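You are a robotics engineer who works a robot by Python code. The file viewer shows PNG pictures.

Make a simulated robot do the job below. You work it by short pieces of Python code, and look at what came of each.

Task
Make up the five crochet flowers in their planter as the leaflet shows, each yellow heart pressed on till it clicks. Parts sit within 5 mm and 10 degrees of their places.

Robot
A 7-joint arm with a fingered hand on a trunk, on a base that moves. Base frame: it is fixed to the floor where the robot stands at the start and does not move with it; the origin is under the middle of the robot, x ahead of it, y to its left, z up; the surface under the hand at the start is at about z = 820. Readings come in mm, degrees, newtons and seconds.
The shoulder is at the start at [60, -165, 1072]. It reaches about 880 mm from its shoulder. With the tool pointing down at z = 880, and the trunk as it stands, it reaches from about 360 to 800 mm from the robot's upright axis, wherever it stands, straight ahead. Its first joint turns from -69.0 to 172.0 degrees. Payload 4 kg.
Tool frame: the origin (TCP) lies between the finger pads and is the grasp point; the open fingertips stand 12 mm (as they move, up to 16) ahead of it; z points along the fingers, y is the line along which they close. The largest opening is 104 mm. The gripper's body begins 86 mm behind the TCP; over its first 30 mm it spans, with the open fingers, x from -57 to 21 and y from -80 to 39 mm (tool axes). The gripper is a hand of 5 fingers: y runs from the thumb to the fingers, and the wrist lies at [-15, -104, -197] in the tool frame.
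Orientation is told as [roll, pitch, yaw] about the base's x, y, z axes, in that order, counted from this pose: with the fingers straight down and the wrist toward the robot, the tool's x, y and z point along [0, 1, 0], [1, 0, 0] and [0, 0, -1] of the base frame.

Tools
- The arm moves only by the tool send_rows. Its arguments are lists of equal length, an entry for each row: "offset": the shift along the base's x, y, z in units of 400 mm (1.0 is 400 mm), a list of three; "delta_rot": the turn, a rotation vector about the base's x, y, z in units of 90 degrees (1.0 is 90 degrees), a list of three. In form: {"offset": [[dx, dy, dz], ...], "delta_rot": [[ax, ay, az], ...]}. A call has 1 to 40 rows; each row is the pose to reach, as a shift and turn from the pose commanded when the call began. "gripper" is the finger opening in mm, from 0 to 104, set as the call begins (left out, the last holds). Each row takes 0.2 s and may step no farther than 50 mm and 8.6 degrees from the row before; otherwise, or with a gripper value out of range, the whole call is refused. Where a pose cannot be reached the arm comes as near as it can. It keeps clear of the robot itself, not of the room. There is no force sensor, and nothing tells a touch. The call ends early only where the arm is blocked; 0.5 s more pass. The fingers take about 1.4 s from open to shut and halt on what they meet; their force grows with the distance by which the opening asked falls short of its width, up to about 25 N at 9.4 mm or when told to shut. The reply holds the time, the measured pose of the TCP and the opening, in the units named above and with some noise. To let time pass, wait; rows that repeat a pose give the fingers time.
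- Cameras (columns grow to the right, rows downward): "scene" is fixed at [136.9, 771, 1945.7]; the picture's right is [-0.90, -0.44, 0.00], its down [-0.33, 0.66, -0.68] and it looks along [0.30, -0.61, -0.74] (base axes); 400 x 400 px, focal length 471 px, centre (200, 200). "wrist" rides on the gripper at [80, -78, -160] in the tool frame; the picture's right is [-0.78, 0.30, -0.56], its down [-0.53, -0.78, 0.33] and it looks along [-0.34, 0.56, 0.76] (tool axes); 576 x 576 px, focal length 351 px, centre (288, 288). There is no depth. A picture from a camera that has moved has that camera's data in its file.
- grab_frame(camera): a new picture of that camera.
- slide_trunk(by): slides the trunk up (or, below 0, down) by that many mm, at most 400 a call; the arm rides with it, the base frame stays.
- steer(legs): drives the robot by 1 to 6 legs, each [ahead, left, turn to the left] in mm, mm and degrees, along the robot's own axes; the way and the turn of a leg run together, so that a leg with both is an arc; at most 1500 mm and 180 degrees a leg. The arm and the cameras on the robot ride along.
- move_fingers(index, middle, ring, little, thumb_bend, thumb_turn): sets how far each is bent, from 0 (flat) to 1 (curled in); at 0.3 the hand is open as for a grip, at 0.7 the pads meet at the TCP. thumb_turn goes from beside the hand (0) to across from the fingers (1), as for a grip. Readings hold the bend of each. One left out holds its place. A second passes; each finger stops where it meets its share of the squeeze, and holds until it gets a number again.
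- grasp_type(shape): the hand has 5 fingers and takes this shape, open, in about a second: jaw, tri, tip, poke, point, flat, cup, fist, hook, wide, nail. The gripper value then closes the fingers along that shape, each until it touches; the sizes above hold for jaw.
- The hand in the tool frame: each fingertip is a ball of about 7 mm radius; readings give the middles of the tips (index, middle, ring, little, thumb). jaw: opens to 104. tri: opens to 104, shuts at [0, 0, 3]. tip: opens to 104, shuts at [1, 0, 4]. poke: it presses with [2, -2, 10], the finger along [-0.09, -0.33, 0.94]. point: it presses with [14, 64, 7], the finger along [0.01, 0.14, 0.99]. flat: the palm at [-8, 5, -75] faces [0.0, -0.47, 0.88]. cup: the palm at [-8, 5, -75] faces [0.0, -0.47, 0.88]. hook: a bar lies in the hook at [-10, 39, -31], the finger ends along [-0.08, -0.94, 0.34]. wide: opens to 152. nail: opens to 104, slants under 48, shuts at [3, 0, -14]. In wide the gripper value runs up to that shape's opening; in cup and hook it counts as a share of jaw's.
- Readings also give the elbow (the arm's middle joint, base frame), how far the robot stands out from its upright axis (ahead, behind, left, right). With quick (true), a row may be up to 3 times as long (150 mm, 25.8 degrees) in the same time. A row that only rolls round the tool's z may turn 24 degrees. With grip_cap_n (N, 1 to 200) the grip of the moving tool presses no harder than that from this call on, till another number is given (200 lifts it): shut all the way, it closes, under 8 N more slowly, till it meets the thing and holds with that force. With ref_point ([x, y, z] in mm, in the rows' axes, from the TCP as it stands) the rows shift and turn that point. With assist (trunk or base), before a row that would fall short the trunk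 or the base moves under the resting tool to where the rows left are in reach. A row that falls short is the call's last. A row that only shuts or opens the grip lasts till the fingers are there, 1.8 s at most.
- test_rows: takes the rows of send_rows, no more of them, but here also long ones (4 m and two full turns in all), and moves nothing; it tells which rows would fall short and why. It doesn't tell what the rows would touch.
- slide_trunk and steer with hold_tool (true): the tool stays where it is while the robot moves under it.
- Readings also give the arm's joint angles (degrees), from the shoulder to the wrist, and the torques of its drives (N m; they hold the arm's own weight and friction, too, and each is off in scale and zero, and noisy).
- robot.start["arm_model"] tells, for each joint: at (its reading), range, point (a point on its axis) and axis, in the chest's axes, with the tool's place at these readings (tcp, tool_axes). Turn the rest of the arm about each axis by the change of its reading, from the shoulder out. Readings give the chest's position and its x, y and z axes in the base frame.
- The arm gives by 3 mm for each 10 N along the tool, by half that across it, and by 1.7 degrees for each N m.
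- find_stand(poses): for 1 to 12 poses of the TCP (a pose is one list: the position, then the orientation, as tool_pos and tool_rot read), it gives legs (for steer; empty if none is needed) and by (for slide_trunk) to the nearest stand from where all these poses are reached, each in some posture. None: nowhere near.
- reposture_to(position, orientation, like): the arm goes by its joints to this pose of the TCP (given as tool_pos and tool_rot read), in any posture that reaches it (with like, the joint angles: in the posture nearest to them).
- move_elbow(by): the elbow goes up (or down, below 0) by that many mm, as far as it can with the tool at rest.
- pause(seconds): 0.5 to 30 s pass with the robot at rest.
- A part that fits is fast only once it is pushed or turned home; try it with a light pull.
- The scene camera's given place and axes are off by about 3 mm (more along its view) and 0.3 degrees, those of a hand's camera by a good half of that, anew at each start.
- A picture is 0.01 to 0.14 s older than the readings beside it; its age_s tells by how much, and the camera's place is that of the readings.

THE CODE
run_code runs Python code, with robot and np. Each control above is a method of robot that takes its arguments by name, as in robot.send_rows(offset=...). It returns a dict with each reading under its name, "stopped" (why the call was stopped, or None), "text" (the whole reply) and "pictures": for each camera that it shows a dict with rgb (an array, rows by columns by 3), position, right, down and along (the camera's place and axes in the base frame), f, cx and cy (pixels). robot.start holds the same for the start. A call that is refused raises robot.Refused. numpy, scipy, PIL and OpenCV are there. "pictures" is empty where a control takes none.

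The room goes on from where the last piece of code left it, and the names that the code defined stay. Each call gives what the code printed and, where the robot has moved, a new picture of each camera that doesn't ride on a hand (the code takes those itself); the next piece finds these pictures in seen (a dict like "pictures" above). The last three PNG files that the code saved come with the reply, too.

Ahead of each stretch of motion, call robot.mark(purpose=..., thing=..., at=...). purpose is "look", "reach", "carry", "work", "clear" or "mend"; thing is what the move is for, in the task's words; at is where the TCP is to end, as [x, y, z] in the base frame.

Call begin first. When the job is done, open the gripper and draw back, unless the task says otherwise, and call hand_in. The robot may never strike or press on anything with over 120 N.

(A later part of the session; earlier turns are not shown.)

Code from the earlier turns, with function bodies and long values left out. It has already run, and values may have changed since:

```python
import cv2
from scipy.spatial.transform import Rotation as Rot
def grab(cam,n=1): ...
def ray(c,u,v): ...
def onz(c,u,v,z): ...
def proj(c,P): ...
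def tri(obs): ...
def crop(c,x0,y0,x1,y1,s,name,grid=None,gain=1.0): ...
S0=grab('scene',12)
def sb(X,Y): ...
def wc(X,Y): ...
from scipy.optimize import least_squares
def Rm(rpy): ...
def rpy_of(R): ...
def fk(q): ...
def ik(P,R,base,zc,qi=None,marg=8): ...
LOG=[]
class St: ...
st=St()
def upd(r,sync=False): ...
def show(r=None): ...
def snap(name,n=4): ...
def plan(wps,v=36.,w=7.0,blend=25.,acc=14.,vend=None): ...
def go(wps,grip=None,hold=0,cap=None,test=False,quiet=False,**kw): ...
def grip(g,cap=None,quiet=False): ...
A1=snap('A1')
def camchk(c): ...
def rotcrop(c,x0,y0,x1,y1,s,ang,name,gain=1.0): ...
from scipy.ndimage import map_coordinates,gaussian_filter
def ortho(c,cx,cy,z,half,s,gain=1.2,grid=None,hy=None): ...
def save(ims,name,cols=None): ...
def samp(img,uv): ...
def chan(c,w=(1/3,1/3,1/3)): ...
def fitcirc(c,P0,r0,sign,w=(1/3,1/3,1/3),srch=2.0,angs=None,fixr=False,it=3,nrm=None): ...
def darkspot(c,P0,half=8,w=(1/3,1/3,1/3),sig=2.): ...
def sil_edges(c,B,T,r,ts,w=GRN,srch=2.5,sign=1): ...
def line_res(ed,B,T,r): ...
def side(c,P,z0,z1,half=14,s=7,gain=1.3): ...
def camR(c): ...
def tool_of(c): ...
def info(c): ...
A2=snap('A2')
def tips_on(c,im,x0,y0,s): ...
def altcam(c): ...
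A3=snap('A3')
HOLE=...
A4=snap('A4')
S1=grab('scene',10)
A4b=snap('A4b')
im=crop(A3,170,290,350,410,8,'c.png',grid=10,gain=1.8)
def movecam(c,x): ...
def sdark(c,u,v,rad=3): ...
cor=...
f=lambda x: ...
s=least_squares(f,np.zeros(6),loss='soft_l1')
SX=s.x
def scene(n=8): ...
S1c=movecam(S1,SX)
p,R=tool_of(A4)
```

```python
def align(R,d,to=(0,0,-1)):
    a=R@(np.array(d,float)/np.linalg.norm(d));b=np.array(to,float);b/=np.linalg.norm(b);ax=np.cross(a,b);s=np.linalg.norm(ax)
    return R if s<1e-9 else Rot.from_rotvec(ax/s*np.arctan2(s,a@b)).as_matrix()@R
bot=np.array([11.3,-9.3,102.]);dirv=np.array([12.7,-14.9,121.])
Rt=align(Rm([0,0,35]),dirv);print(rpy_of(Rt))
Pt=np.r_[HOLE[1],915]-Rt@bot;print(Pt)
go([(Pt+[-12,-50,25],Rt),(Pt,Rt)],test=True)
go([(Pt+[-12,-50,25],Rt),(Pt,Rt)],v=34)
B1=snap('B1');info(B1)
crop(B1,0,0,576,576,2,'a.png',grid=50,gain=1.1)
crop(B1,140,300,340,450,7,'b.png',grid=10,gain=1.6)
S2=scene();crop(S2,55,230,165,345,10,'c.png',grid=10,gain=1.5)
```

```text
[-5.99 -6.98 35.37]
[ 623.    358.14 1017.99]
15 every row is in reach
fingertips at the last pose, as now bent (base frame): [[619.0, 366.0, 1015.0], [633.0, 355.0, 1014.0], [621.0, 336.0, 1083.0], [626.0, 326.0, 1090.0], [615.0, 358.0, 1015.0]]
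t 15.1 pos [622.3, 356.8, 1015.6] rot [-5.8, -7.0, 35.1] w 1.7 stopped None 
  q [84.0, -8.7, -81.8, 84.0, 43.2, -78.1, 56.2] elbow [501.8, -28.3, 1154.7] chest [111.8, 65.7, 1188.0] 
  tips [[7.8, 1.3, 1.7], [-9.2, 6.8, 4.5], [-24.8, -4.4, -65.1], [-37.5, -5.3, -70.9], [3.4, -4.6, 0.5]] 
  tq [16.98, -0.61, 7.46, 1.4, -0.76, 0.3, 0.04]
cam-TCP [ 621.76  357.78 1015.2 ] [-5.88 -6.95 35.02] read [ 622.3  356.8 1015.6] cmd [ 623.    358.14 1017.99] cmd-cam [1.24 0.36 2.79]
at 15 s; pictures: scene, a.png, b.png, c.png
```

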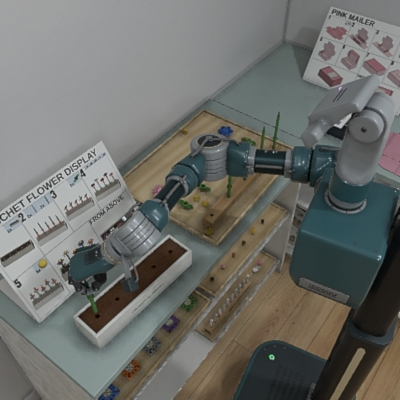

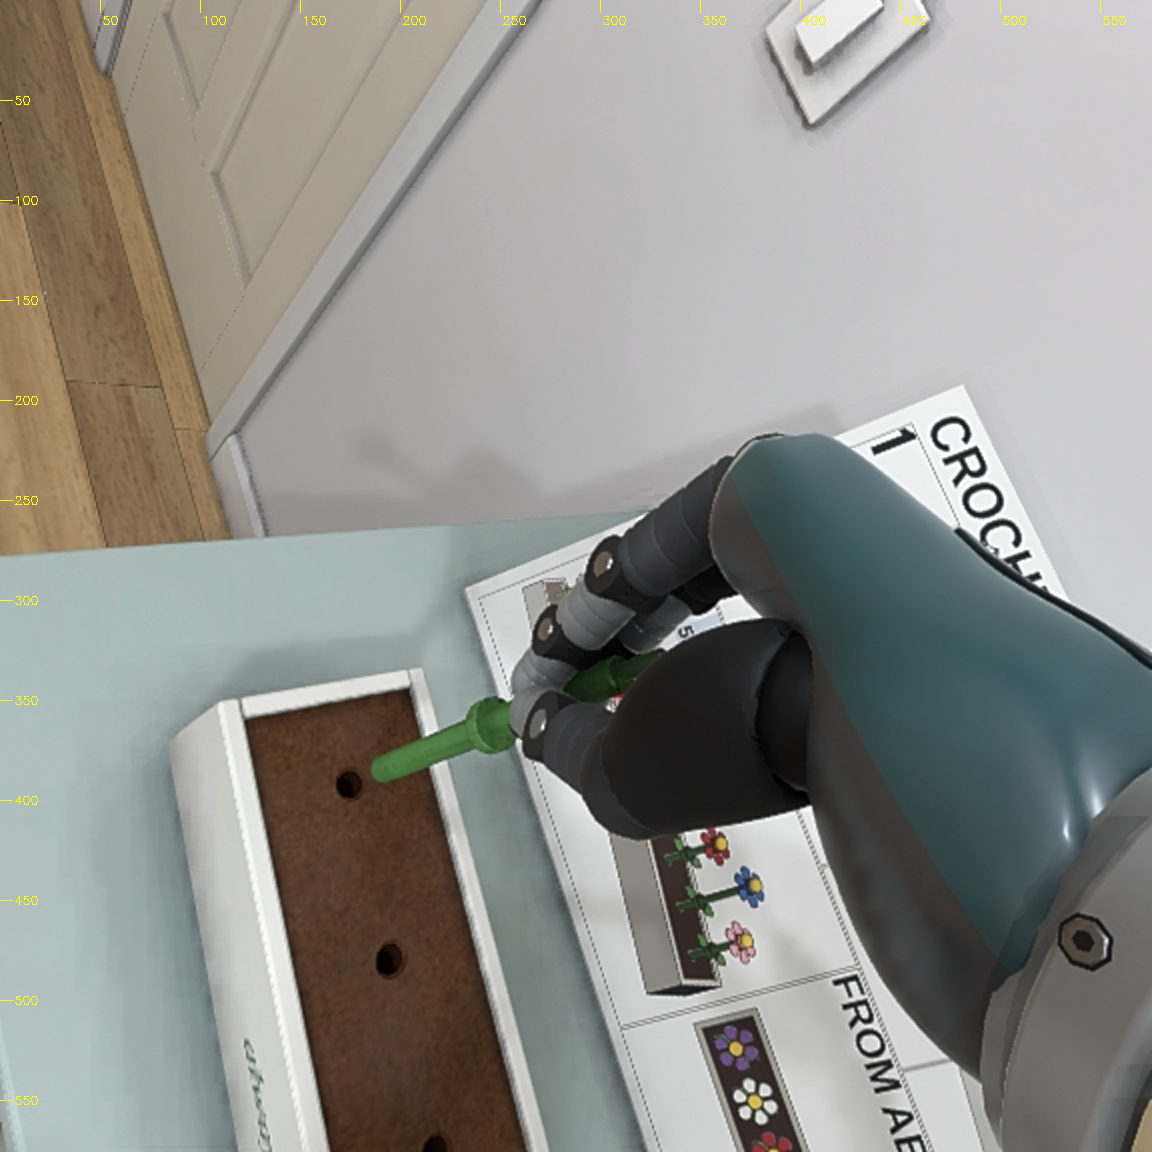

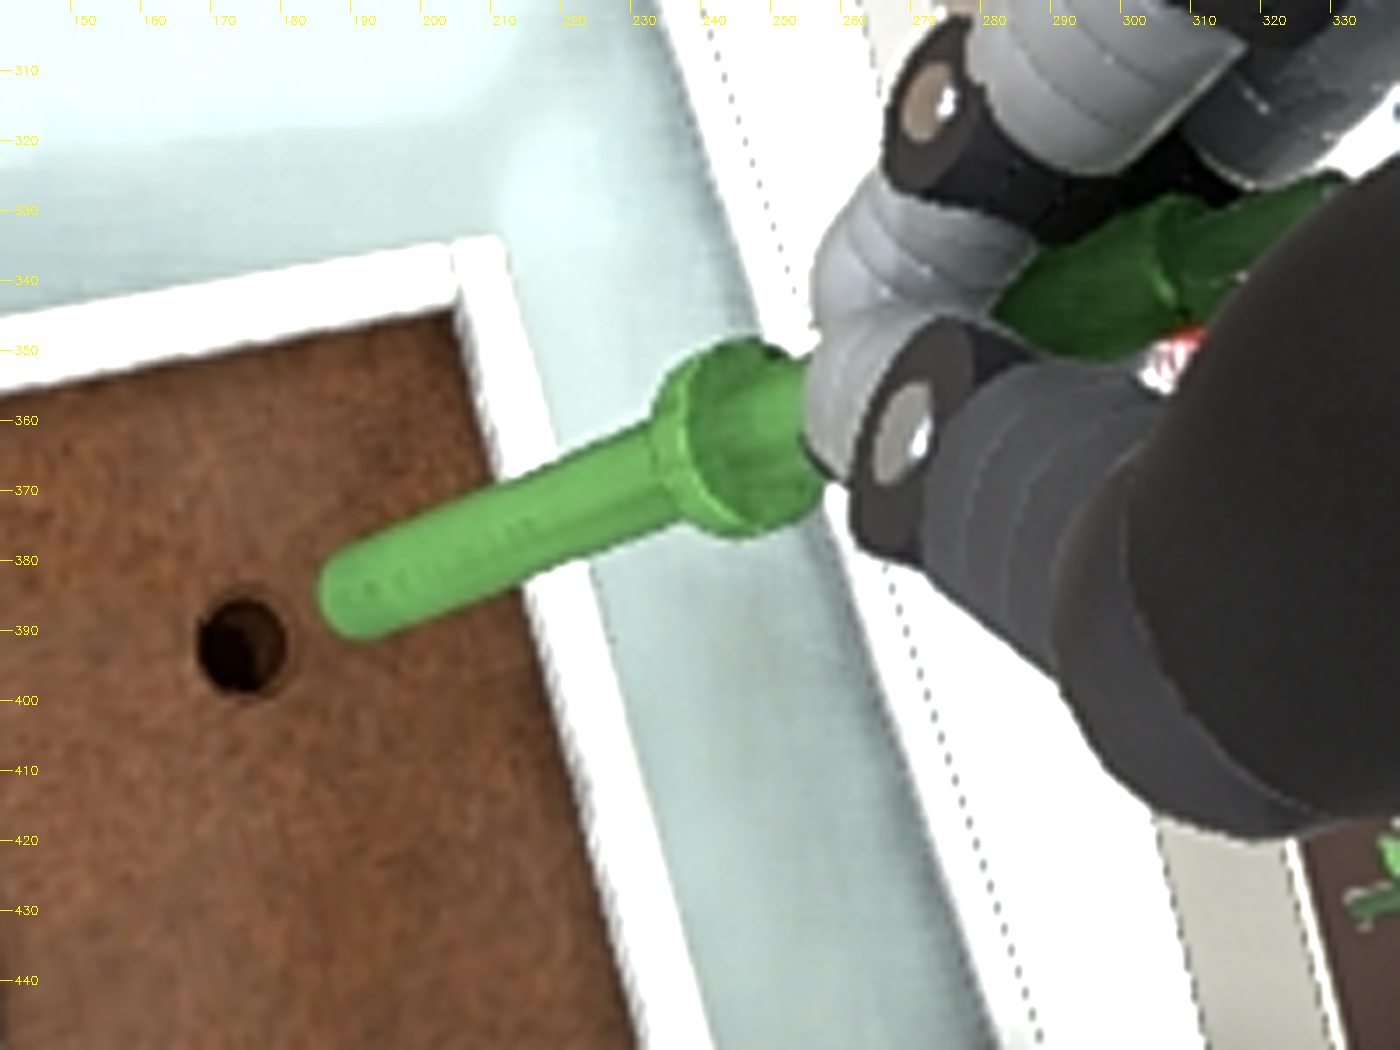

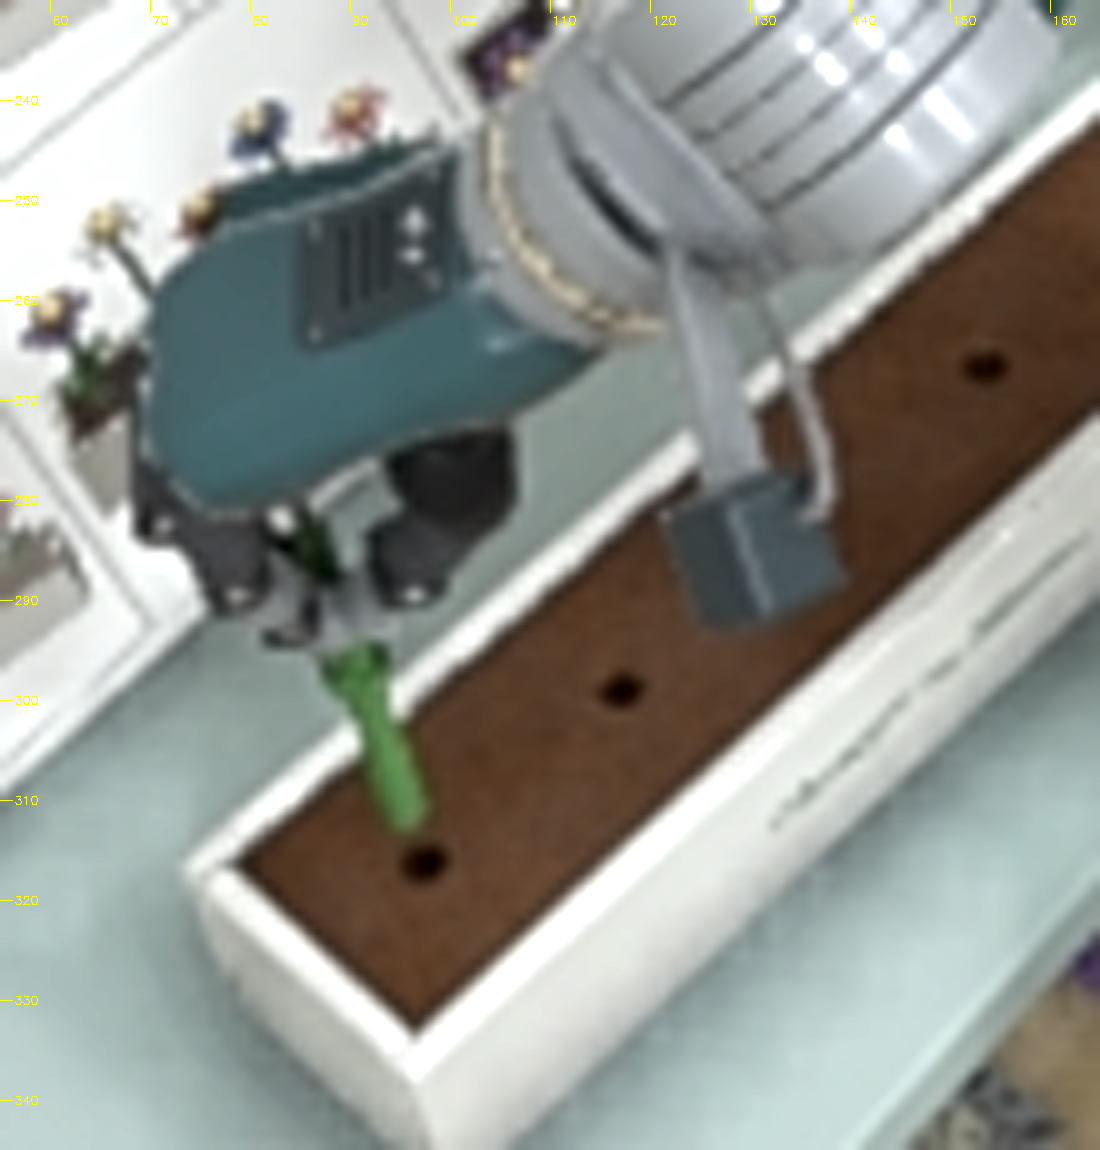

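```python
ZS=885.
ims=[]
for c,ks in((B1,(1,2)),(A1,(2,3,4,5)),(A2,(4,5))):
    for k in ks:
        P=np.r_[HOLE[k],ZS]
        Pc,r,e=fitcirc(c,P,6.7,1,w=(1,0,0),srch=1.2);print(k,Pc,round(r,2),round(e,2))
        im=ortho(c,P[0],P[1],ZS,12,12,gain=2.5);cv2.circle(im,(int((12+P[1]-Pc[1])*12),int((12+P[0]-Pc[0])*12)),int(r*12),(0,255,255),1);ims.append(im)
save(ims,'a.png',4)
# leaflet, seen square on
lf=[tri([(A1,527/2,506/2),(A2,579/2,447/2)]),tri([(A1,543/2,271/2),(A2,597/2,177/2),(B1,736/2,1048/2)]),tri([(A1,556/2,306/2),(A2,613/2,216/2),(B1,755/2,1101/2)]),tri([(A1,552/2,186/2),(A2,607/2,78/2),(B1,747/2,941/2)]),tri([(A1,951/2,274/2),(A2,1101/2,150/2)])]
for l in lf:print(l)
rotcrop(B1,295,400,410,576,7,72,'b.png')
```

```text
1 [624.19 359.43 885.  ] 6.09 0.18
2 [607.05 295.07 885.  ] 5.48 0.12
2 [608.18 296.88 885.  ] 4.82 0.17
3 [592.4 234.  885. ] 6.48 0.1
4 [576.13 169.3  885.  ] 6.6 0.11
5 [559.39 104.86 885.  ] 6.41 0.1
4 [576.24 168.03 885.  ] 5.11 0.11
5 [559.72 103.72 885.  ] 5.1 0.07
(array([687.21,   7.28, 832.34]), [array([0.4 , 0.39]), array([-0.49, -0.44])])
(array([747.32, 135.91, 883.39]), [array([0.19, 0.27]), array([-0.9 , -0.04]), array([ 0.7 , -0.22])])
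(array([742.04, 110.45, 883.69]), [array([0.22, 0.27]), array([-1.08,  0.01]), array([ 0.85, -0.25])])
(array([768.77, 181.  , 905.18]), [array([ 0.19, -0.03]), array([-0.67,  0.23]), array([ 0.45, -0.1 ])])
(array([ 813.51,   -3.98, 1058.54]), [array([0.17, 0.22]), array([-0.26, -0.28])])
at 15 s; pictures: a.png, b.png
```

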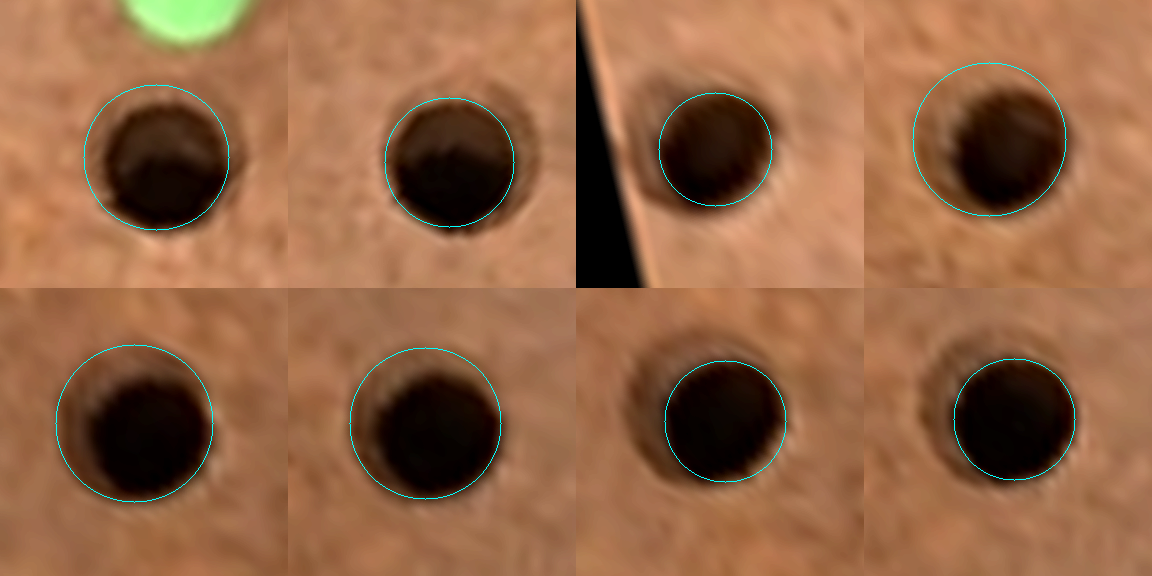

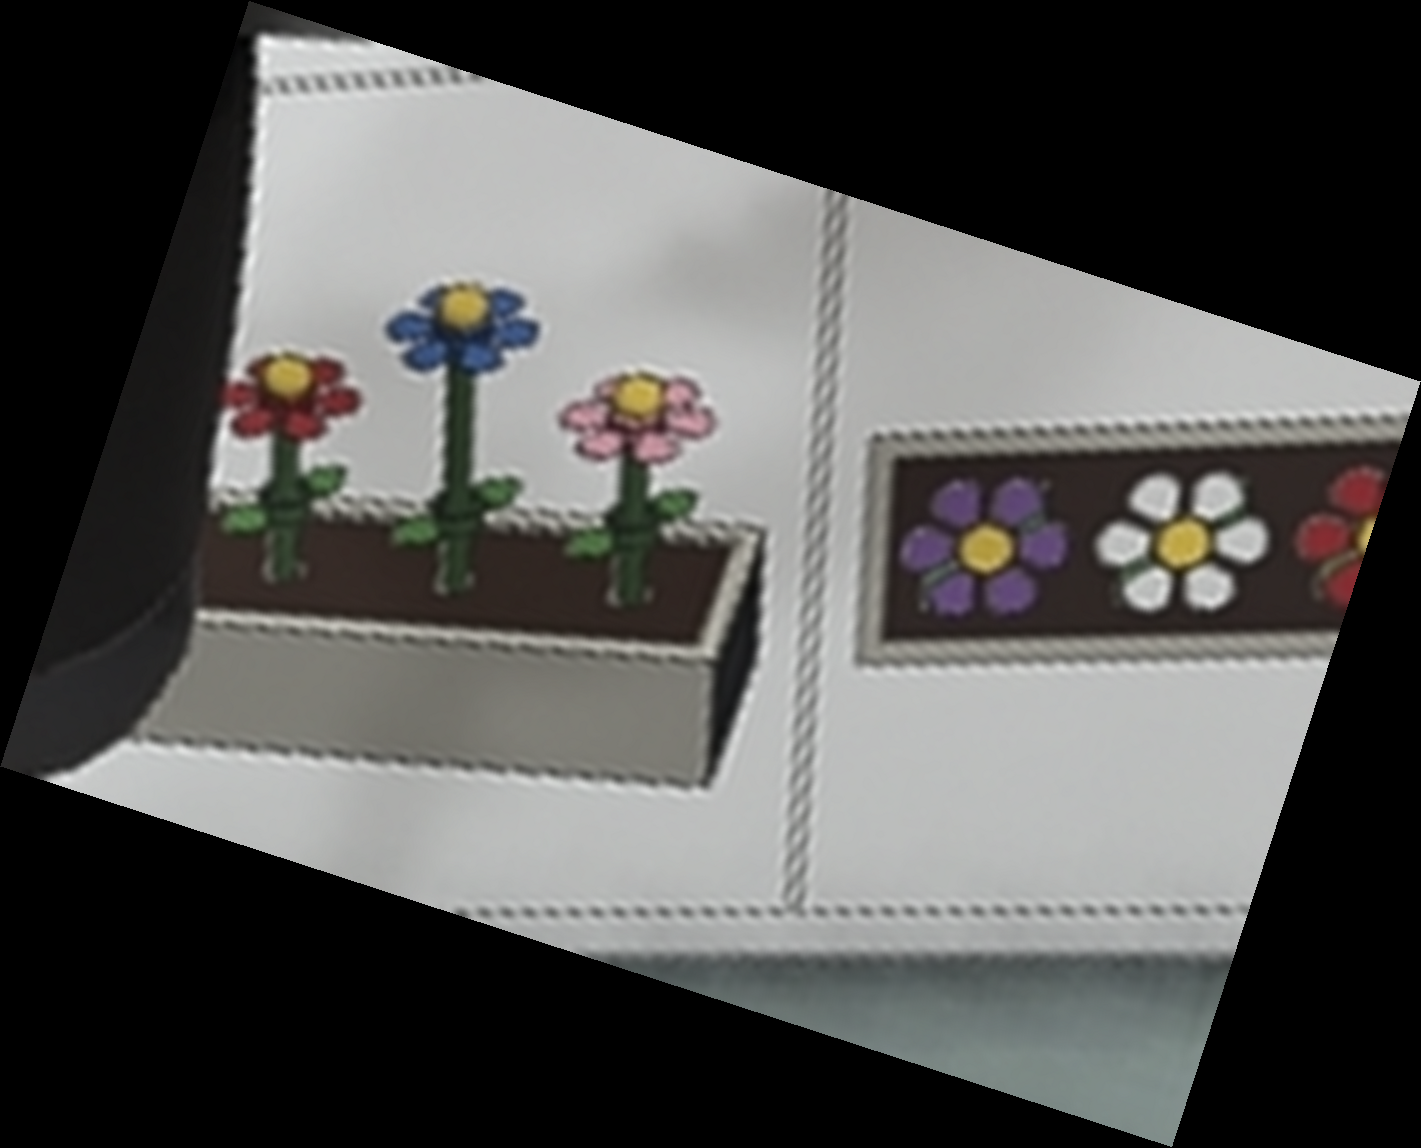

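```python
ZS=887.5
def shiftcam(c,d): o=dict(c);o['position']=c['position']+d;return o
def holefit(c,xy,z=None,srch=2.0):
    z=(ZS if z is None else z)-1.2
    P=darkspot(c,np.r_[xy,z],half=9,sig=3,w=(1,0,0))
    return fitcirc(c,P,5.2,1,w=(1,0,0),srch=srch)
def scene_hole(S,xy):
    # centroid of the dark spot
    uv=proj(S,np.r_[xy,ZS-.6]);img=S['rgb'][...,0].astype(float)
    for it in range(3):
        i0,j0=int(uv[1]),int(uv[0]);I,J=np.mgrid[i0-4:i0+5,j0-4:j0+5];a=img[I,J];rr=np.hypot(J+.5-uv[0],I+.5-uv[1])
        bg=np.median(a[(rr>3.2)&(rr<4.5)]);w=(bg*.9-a).clip(0)*(rr<3.4);uv=np.array([(w*(J+.5)).sum(),(w*(I+.5)).sum()])/w.sum()
    return uv
SH={k:scene_hole(movecam(S0,SX),HOLE[k]) for k in HOLE}
for k in HOLE: print(k,SH[k],onz(S1c,*SH[k],ZS-.6))
for c,ks in ((B1,(1,2)),(A1,(3,4,5)),(A2,(4,5))):
    for k in ks: print(k,holefit(c,HOLE[k]))
def fit_axis(cams,B,T,tss,srch=(2.5,5),r=4.85,dbg=None):
    B=B.copy();T=T.copy()
    for it in range(4):
        eds=[sil_edges(c,B,T,r,ts,srch=sr) for c,ts,sr in zip(cams,tss,srch)]
        f=lambda p:np.concatenate([line_res(ed,np.r_[p[:2],B[2]],np.r_[p[2:4],T[2]],p[4+i]) for i,ed in enumerate(eds)]+[.05*(p[:2]-B[:2]),.05*(p[2:4]-T[:2])])
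        s=least_squares(f,np.r_[B[:2],T[:2],[r]*len(cams)],loss='cauchy',f_scale=.3);B[:2]=s.x[:2];T[:2]=s.x[2:4]
    return B,T,s.x[4:],np.median(abs(s.fun)),eds
p,R=tool_of(B1);Bw=p+R@bot;Tw=Bw-R@dirv/np.linalg.norm(dirv)*70
Ph=holefit(B1,HOLE[1])[0]
Sx=shiftcam(S2,np.r_[(Ph-onz(S2,*SH[1],ZS-.6))[:2],0]);print('scene shift',Sx['position']-S2['position'])
B,T,rr,e,eds=fit_axis([B1,Sx],Bw,Tw,[np.r_[4:48:2],np.r_[6:52:2]]);print(B,T,rr,e,'start',Bw,Tw)
print('axis at soil',B+(T-B)*(ZS-B[2])/(T[2]-B[2]),'hole',Ph)
save([side(c,(B+T)/2,875,1000,s=8) for c in (B1,Sx)],'a.png')
```

```text
1 [ 97.43 316.34] [624.78 362.12 886.9 ]
2 [117.2  299.07] [607.75 298.33 886.9 ]
3 [135.96 282.41] [591.11 233.65 886.9 ]
4 [153.66 266.77] [574.4  169.44 886.9 ]
5 [170.37 251.74] [558.22 104.72 886.9 ]
1 (array([622.75, 358.81, 886.3 ]), np.float64(5.246982355327445), np.float64(0.10492631289793408))
2 (array([606.2 , 295.18, 886.3 ]), np.float64(5.286551423731861), np.float64(0.11279312721206229))
3 (array([590.72, 230.89, 886.3 ]), np.float64(4.956203090418524), np.float64(0.1485034717755132))
4 (array([574.17, 166.88, 886.3 ]), np.float64(4.97997297816486), np.float64(0.09880873762063565))
5 (array([557.73, 102.91, 886.3 ]), np.float64(5.078102844497567), np.float64(0.09853792404432848))
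4 (array([575.35, 166.62, 886.3 ]), np.float64(5.048685208908442), np.float64(0.11188213057847368))
5 (array([558.85, 102.65, 886.3 ]), np.float64(5.074317893178987), np.float64(0.07364010202684337))
scene shift [-2.03 -3.3   0.  ]
[621.47 359.89 912.2 ] [622.29 360.18 982.21] [4.83 4.98] 0.18388059918115252 start [623.91 360.25 912.2 ] [624.02 360.16 982.21]
axis at soil [621.18 359.78 887.5 ] hole [622.75 358.81 886.3 ]
at 15 s; pictures: a.png
```

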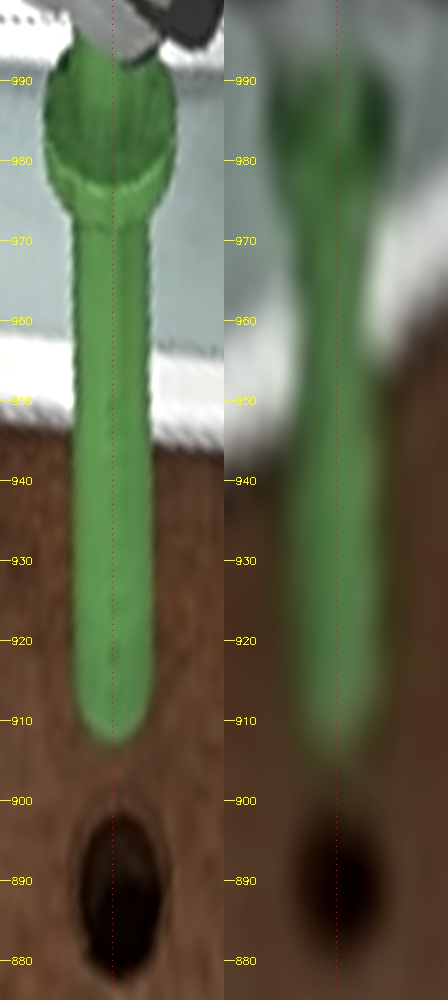

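```python
go([(st.cp+[1.35,-1.05,-24],None)],v=14,acc=10)
B2=snap('B2');info(B2);S3=scene()
p,R=tool_of(B2);Bw=p+R@bot;Tw=Bw-R@dirv/np.linalg.norm(dirv)*70
Ph2=holefit(B2,HOLE[2])[0];Ph=Ph2+np.array([622.75-606.2,358.81-295.18,0])
Sx=shiftcam(S3,np.r_[(Ph-onz(S3,*SH[1],ZS-.6))[:2],0]);print('scene shift',Sx['position']-S3['position'])
B,T,rr,e,eds=fit_axis([B2,Sx],Bw,Tw,[np.r_[8:48:2],np.r_[8:52:2]]);print(B,T,rr,e,'start',Bw,Tw)
print('axis at soil',B+(T-B)*(ZS-B[2])/(T[2]-B[2]),'hole',Ph)
save([side(c,Ph,870,985,s=8) for c in (B2,Sx)]+[ortho(B2,Ph[0],Ph[1],ZS,15,14,gain=2)],'a.png')
```

```text
t 16.1 pos [623.9, 356.6, 993.9] rot [-5.9, -7.0, 35.1] w 1.7 stopped None 
  q [84.9, -8.1, -86.6, 83.8, 43.9, -74.4, 59.3] elbow [502.1, -31.1, 1159.1] chest [111.9, 65.6, 1188.4] 
  tips [[7.8, 1.3, 1.7], [-9.2, 6.8, 4.5], [-24.8, -4.4, -65.1], [-37.5, -5.3, -70.9], [3.4, -4.6, 0.5]] 
  tq [16.54, -1.47, 7.07, 1.05, -0.84, 0.37, 0.07]
cam-TCP [624.13 357.3  992.49] [-5.8  -6.85 34.97] read [623.9 356.6 993.9] cmd [624.35 357.09 993.99] cmd-cam [ 0.22 -0.2   1.5 ]
scene shift [-2.09 -2.52  0.  ]
[624.94 359.19 889.5 ] [623.62 359.75 959.5 ] [4.96 5.21] 0.10091805214577176 start [626.05 359.78 889.5 ] [626.32 359.68 959.5 ]
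axis at soil [624.98 359.18 887.5 ] hole [622.69 359.6  886.3 ]
at 16 s; pictures: scene, a.png
```

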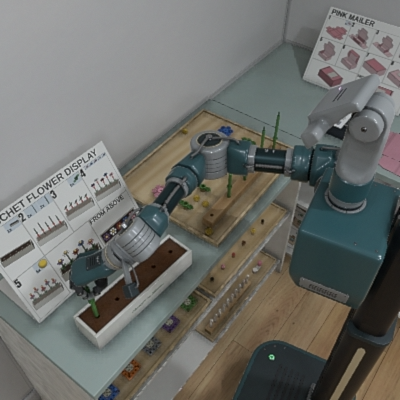

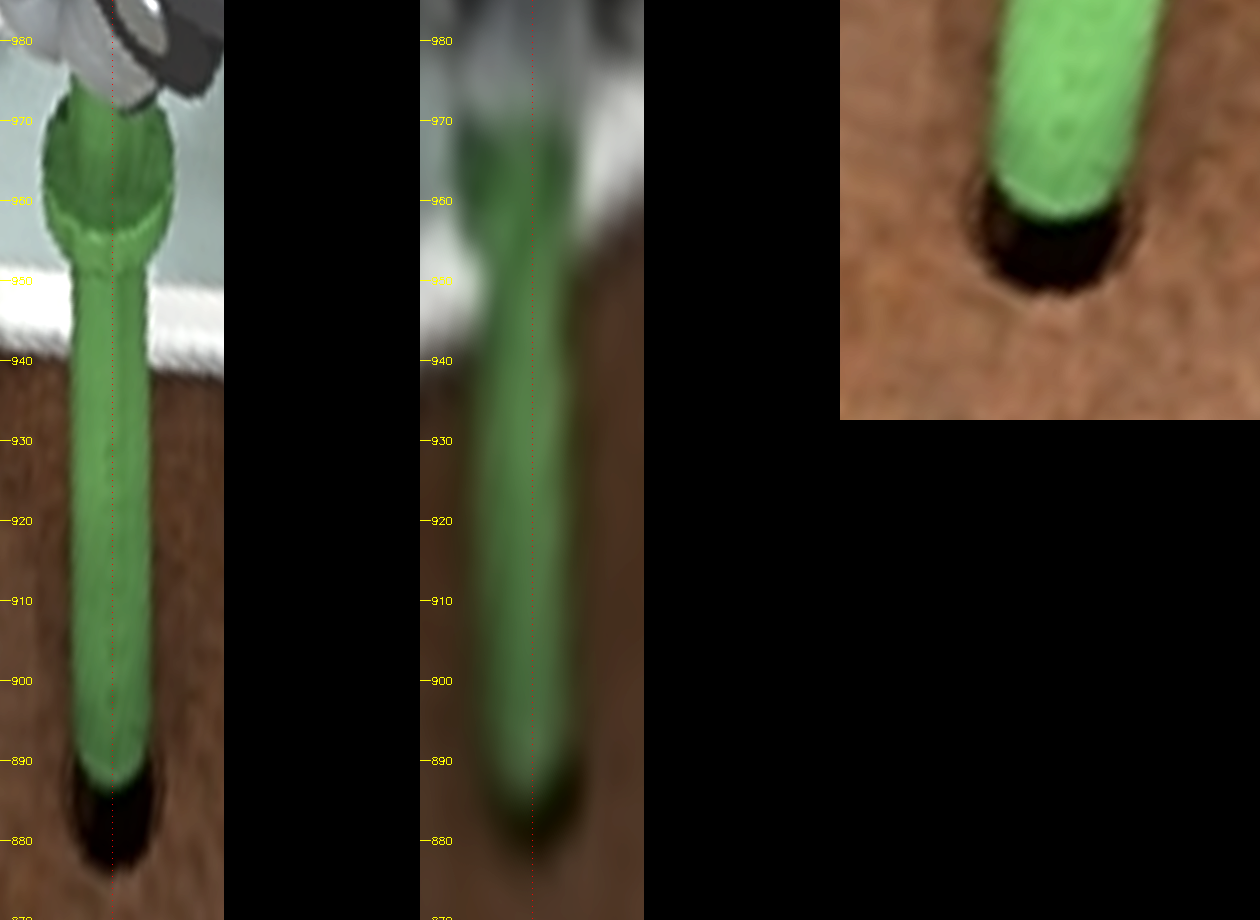

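```python
go([(st.cp+[-1.5,-.7,-2],None),(st.cp+[-1.5,-.7,-34],None)],v=7,acc=4,blend=0)
B3=snap('B3');info(B3)
save([crop(c,150,310,340,430,7,'a.png',grid=10,gain=1.6) for c in (B2,B3)],'a.png',1)
```

```text
t 17.5 pos [620.2, 356.5, 958.4] rot [-5.9, -6.9, 35.1] w 1.7 stopped None 
  q [81.5, -8.1, -89.0, 83.6, 40.4, -72.6, 60.8] elbow [501.9, -29.0, 1138.4] chest [111.8, 65.7, 1188.4] 
  tips [[7.8, 1.3, 1.7], [-9.2, 6.8, 4.5], [-24.8, -4.4, -65.1], [-37.5, -5.3, -70.9], [3.4, -4.6, 0.5]] 
  tq [16.74, -1.85, 7.36, 1.23, -0.83, 0.38, 0.01]
cam-TCP [622.91 357.94 958.37] [-6.02 -6.92 35.07] read [620.2 356.5 958.4] cmd [622.85 356.39 959.99] cmd-cam [-0.06 -1.55  1.62]
at 18 s; pictures: scene, a.png
```

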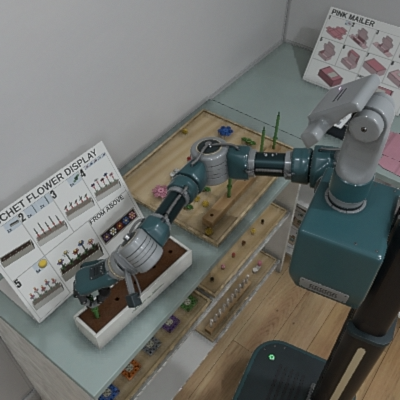

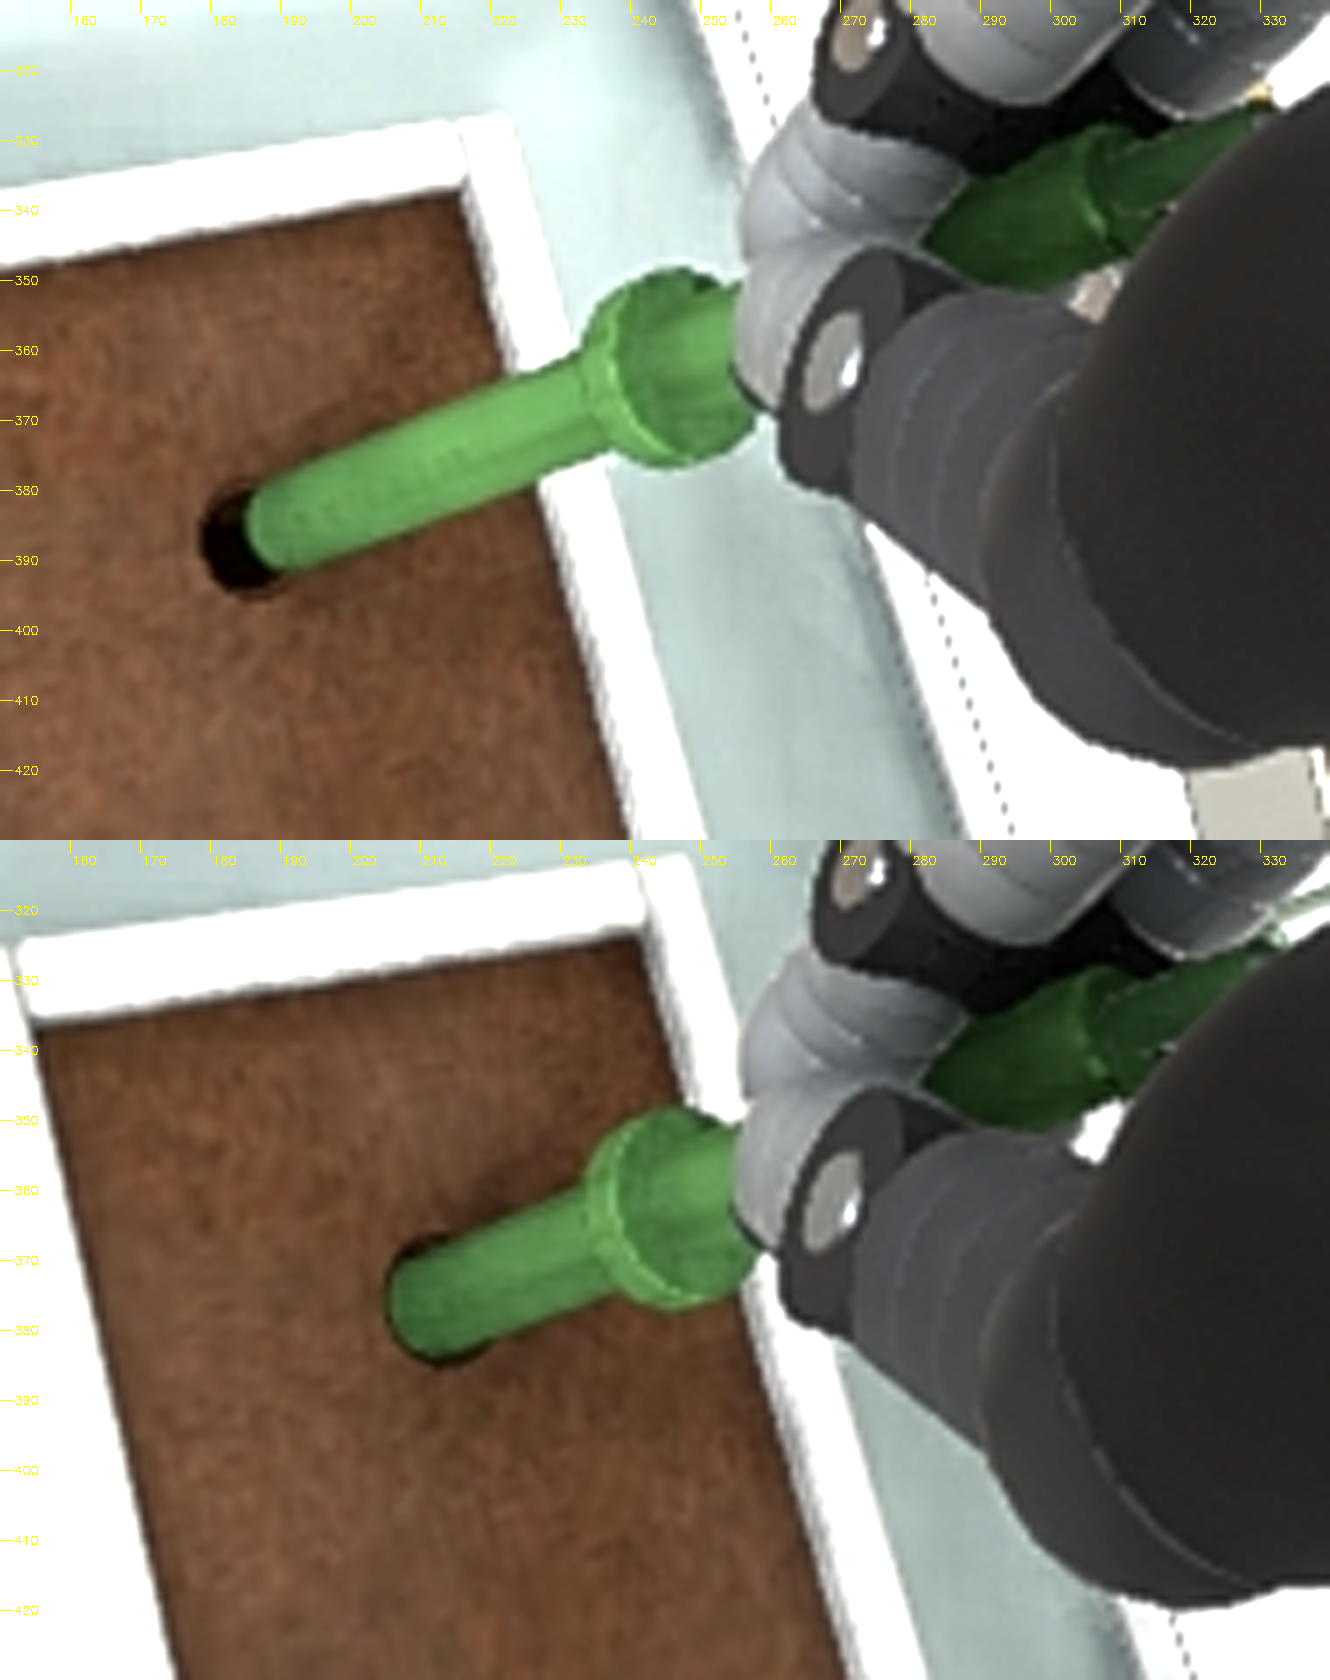

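```python
go([(st.cp+[0,0,-13],None)],v=4,acc=3)
B4=snap('B4');info(B4)
save([crop(c,170,310,340,420,7,'a.png',grid=10,gain=1.6) for c in (B3,B4)],'a.png',1)
```

```text
t 18.6 pos [623.3, 358.2, 948.6] rot [-5.9, -7.3, 35.2] w 1.8 stopped None 
  q [80.4, -8.1, -89.6, 83.1, 39.2, -71.7, 61.0] elbow [498.8, -35.1, 1133.0] chest [111.7, 65.9, 1188.1] 
  tips [[7.8, 1.3, 1.7], [-9.2, 6.8, 4.5], [-24.8, -4.4, -65.1], [-37.5, -5.3, -70.9], [3.4, -4.6, 0.5]] 
  tq [13.54, -1.84, 4.74, 0.69, -0.18, 0.07, -0.02]
cam-TCP [621.72 357.17 948.03] [-5.87 -7.22 35.09] read [623.3 358.2 948.6] cmd [622.85 356.39 946.99] cmd-cam [ 1.13 -0.78 -1.03]
at 19 s; pictures: scene, a.png
```

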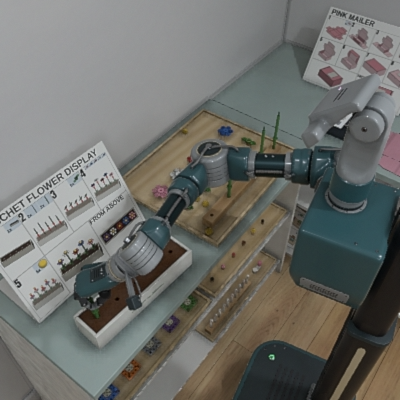

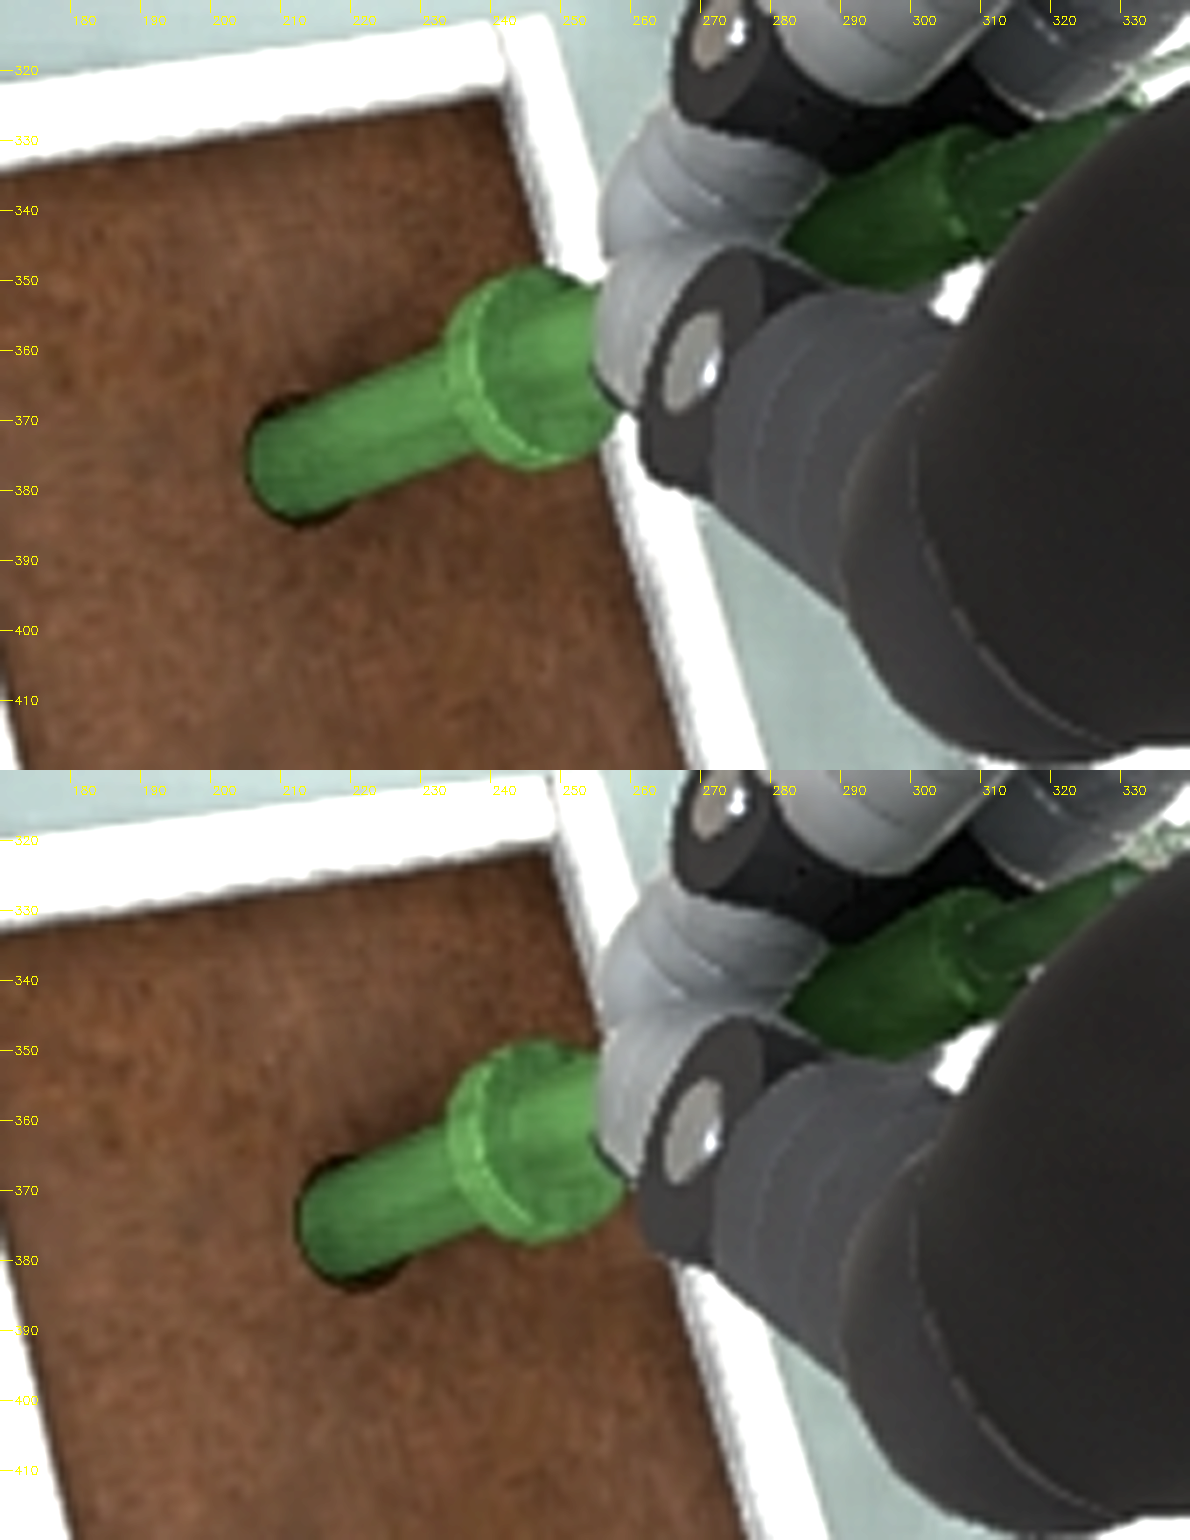

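```python
def jac(q):
    p,R,_=fk(q);J=np.zeros((6,7))
    for i in range(7):
        dq=np.array(q,float);dq[i]+=.01;p2,R2,_=fk(dq);J[:3,i]=(p2-p)/1000/np.radians(.01);J[3:,i]=Rot.from_matrix(R2@R.T).as_rotvec()/np.radians(.01)
    return J
def force(r,r0):
    J=jac(r['joint angles'])[:3];dt=np.array(r['joint torques'])-r0['joint torques'];w=1/np.array([.35,.35,.3,.25,.08,.08,.05])
    return -np.linalg.lstsq(J.T*w[:,None],dt*w,rcond=None)[0]
print(force(B4['rd'],B3['rd']))
go([(st.cp+[0,0,-3],None)],v=2,acc=2)
B5=snap('B5');info(B5);print(force(B5['rd'],B3['rd']))
save([crop(c,170,310,340,420,7,'a.png',grid=10,gain=1.6) for c in (B4,B5)],'a.png',1)
```

```text
[-0.37 -0.53  7.  ]
t 19.4 pos [619.9, 357.6, 948.8] rot [-5.8, -7.4, 35.1] w 1.9 stopped None 
  q [80.3, -8.1, -89.7, 83.2, 39.0, -71.6, 61.2] elbow [496.1, -30.7, 1130.0] chest [110.2, 64.4, 1187.6] 
  tips [[7.8, 1.3, 1.7], [-9.2, 6.8, 4.5], [-24.8, -4.4, -65.1], [-37.5, -5.3, -70.9], [3.4, -4.6, 0.5]] 
  tq [11.46, -1.34, 3.32, 0.44, 0.27, -0.22, 0.01]
cam-TCP [621.38 357.87 947.82] [-5.74 -7.34 35.06] read [619.9 357.6 948.8] cmd [622.85 356.39 943.99] cmd-cam [ 1.47 -1.48 -3.83]
[-0.3  -0.25 11.05]
at 19 s; pictures: scene, a.png
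```

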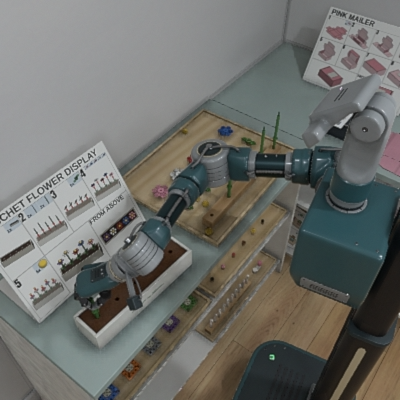

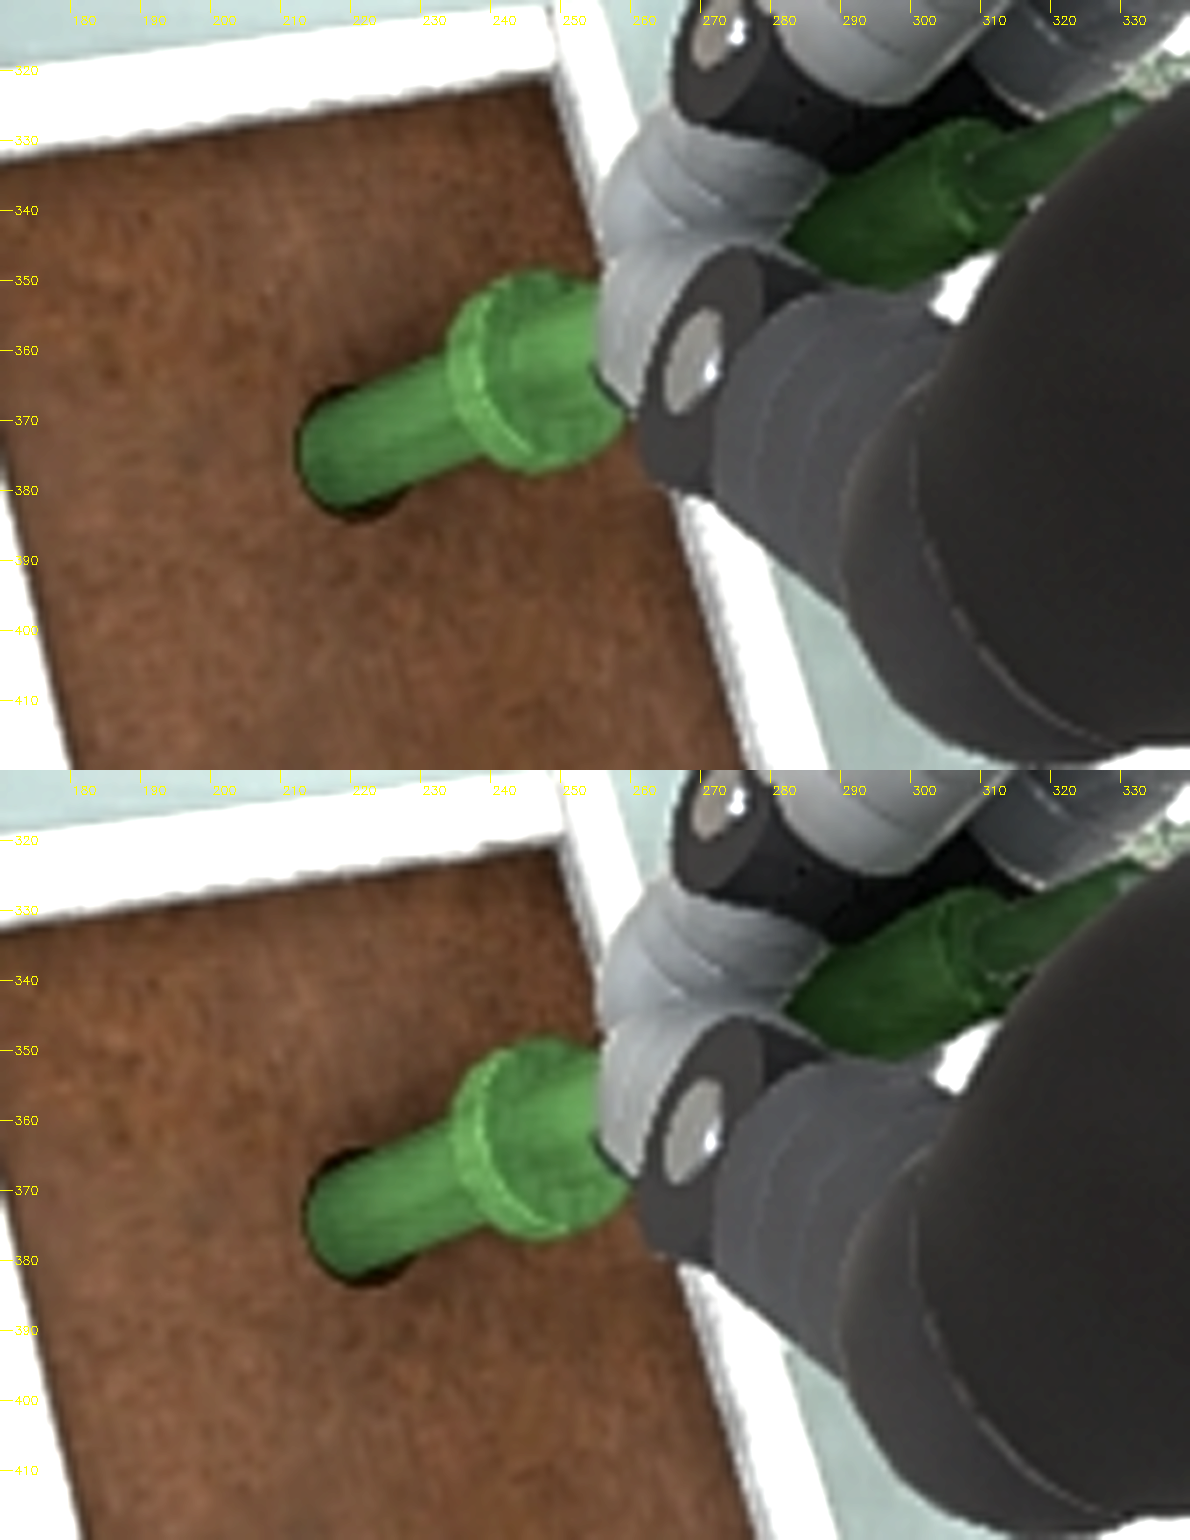

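```python
robot.mark(purpose='clear',thing='short stem',at=[620,350,1030])
go([(st.cp+[0,0,4.5],None)],grip=14,hold=2,v=3,acc=3)
B6=snap('B6');info(B6);print(force(B6['rd'],B3['rd']))
im=crop(B6,170,290,350,420,7,'a.png',grid=10,gain=1.6);tips_on(B6,im,170,290,7);save(im,'a.png')
```

```text
t 20.7 pos [621.2, 357.9, 947.8] rot [-6.0, -6.9, 35.0] w 14.7 stopped None 
  q [80.3, -8.2, -89.6, 83.3, 39.2, -72.0, 61.1] elbow [496.1, -30.7, 1130.0] chest [111.5, 64.6, 1187.6] 
  tips [[9.1, 14.5, 3.6], [-8.5, 13.7, 3.9], [-24.5, -7.0, -56.2], [-35.0, -8.4, -62.8], [0.5, -14.5, 3.4]] 
  tq [17.08, -1.79, 7.37, 1.47, -0.72, 0.3, -0.01]
cam-TCP [622.47 358.7  945.71] [-5.84 -6.87 35.08] read [621.2 357.9 947.8] cmd [622.85 356.39 948.49] cmd-cam [ 0.37 -2.31  2.78]
[ 0.89  0.87 -0.75]
at 21 s; pictures: scene, a.png
```

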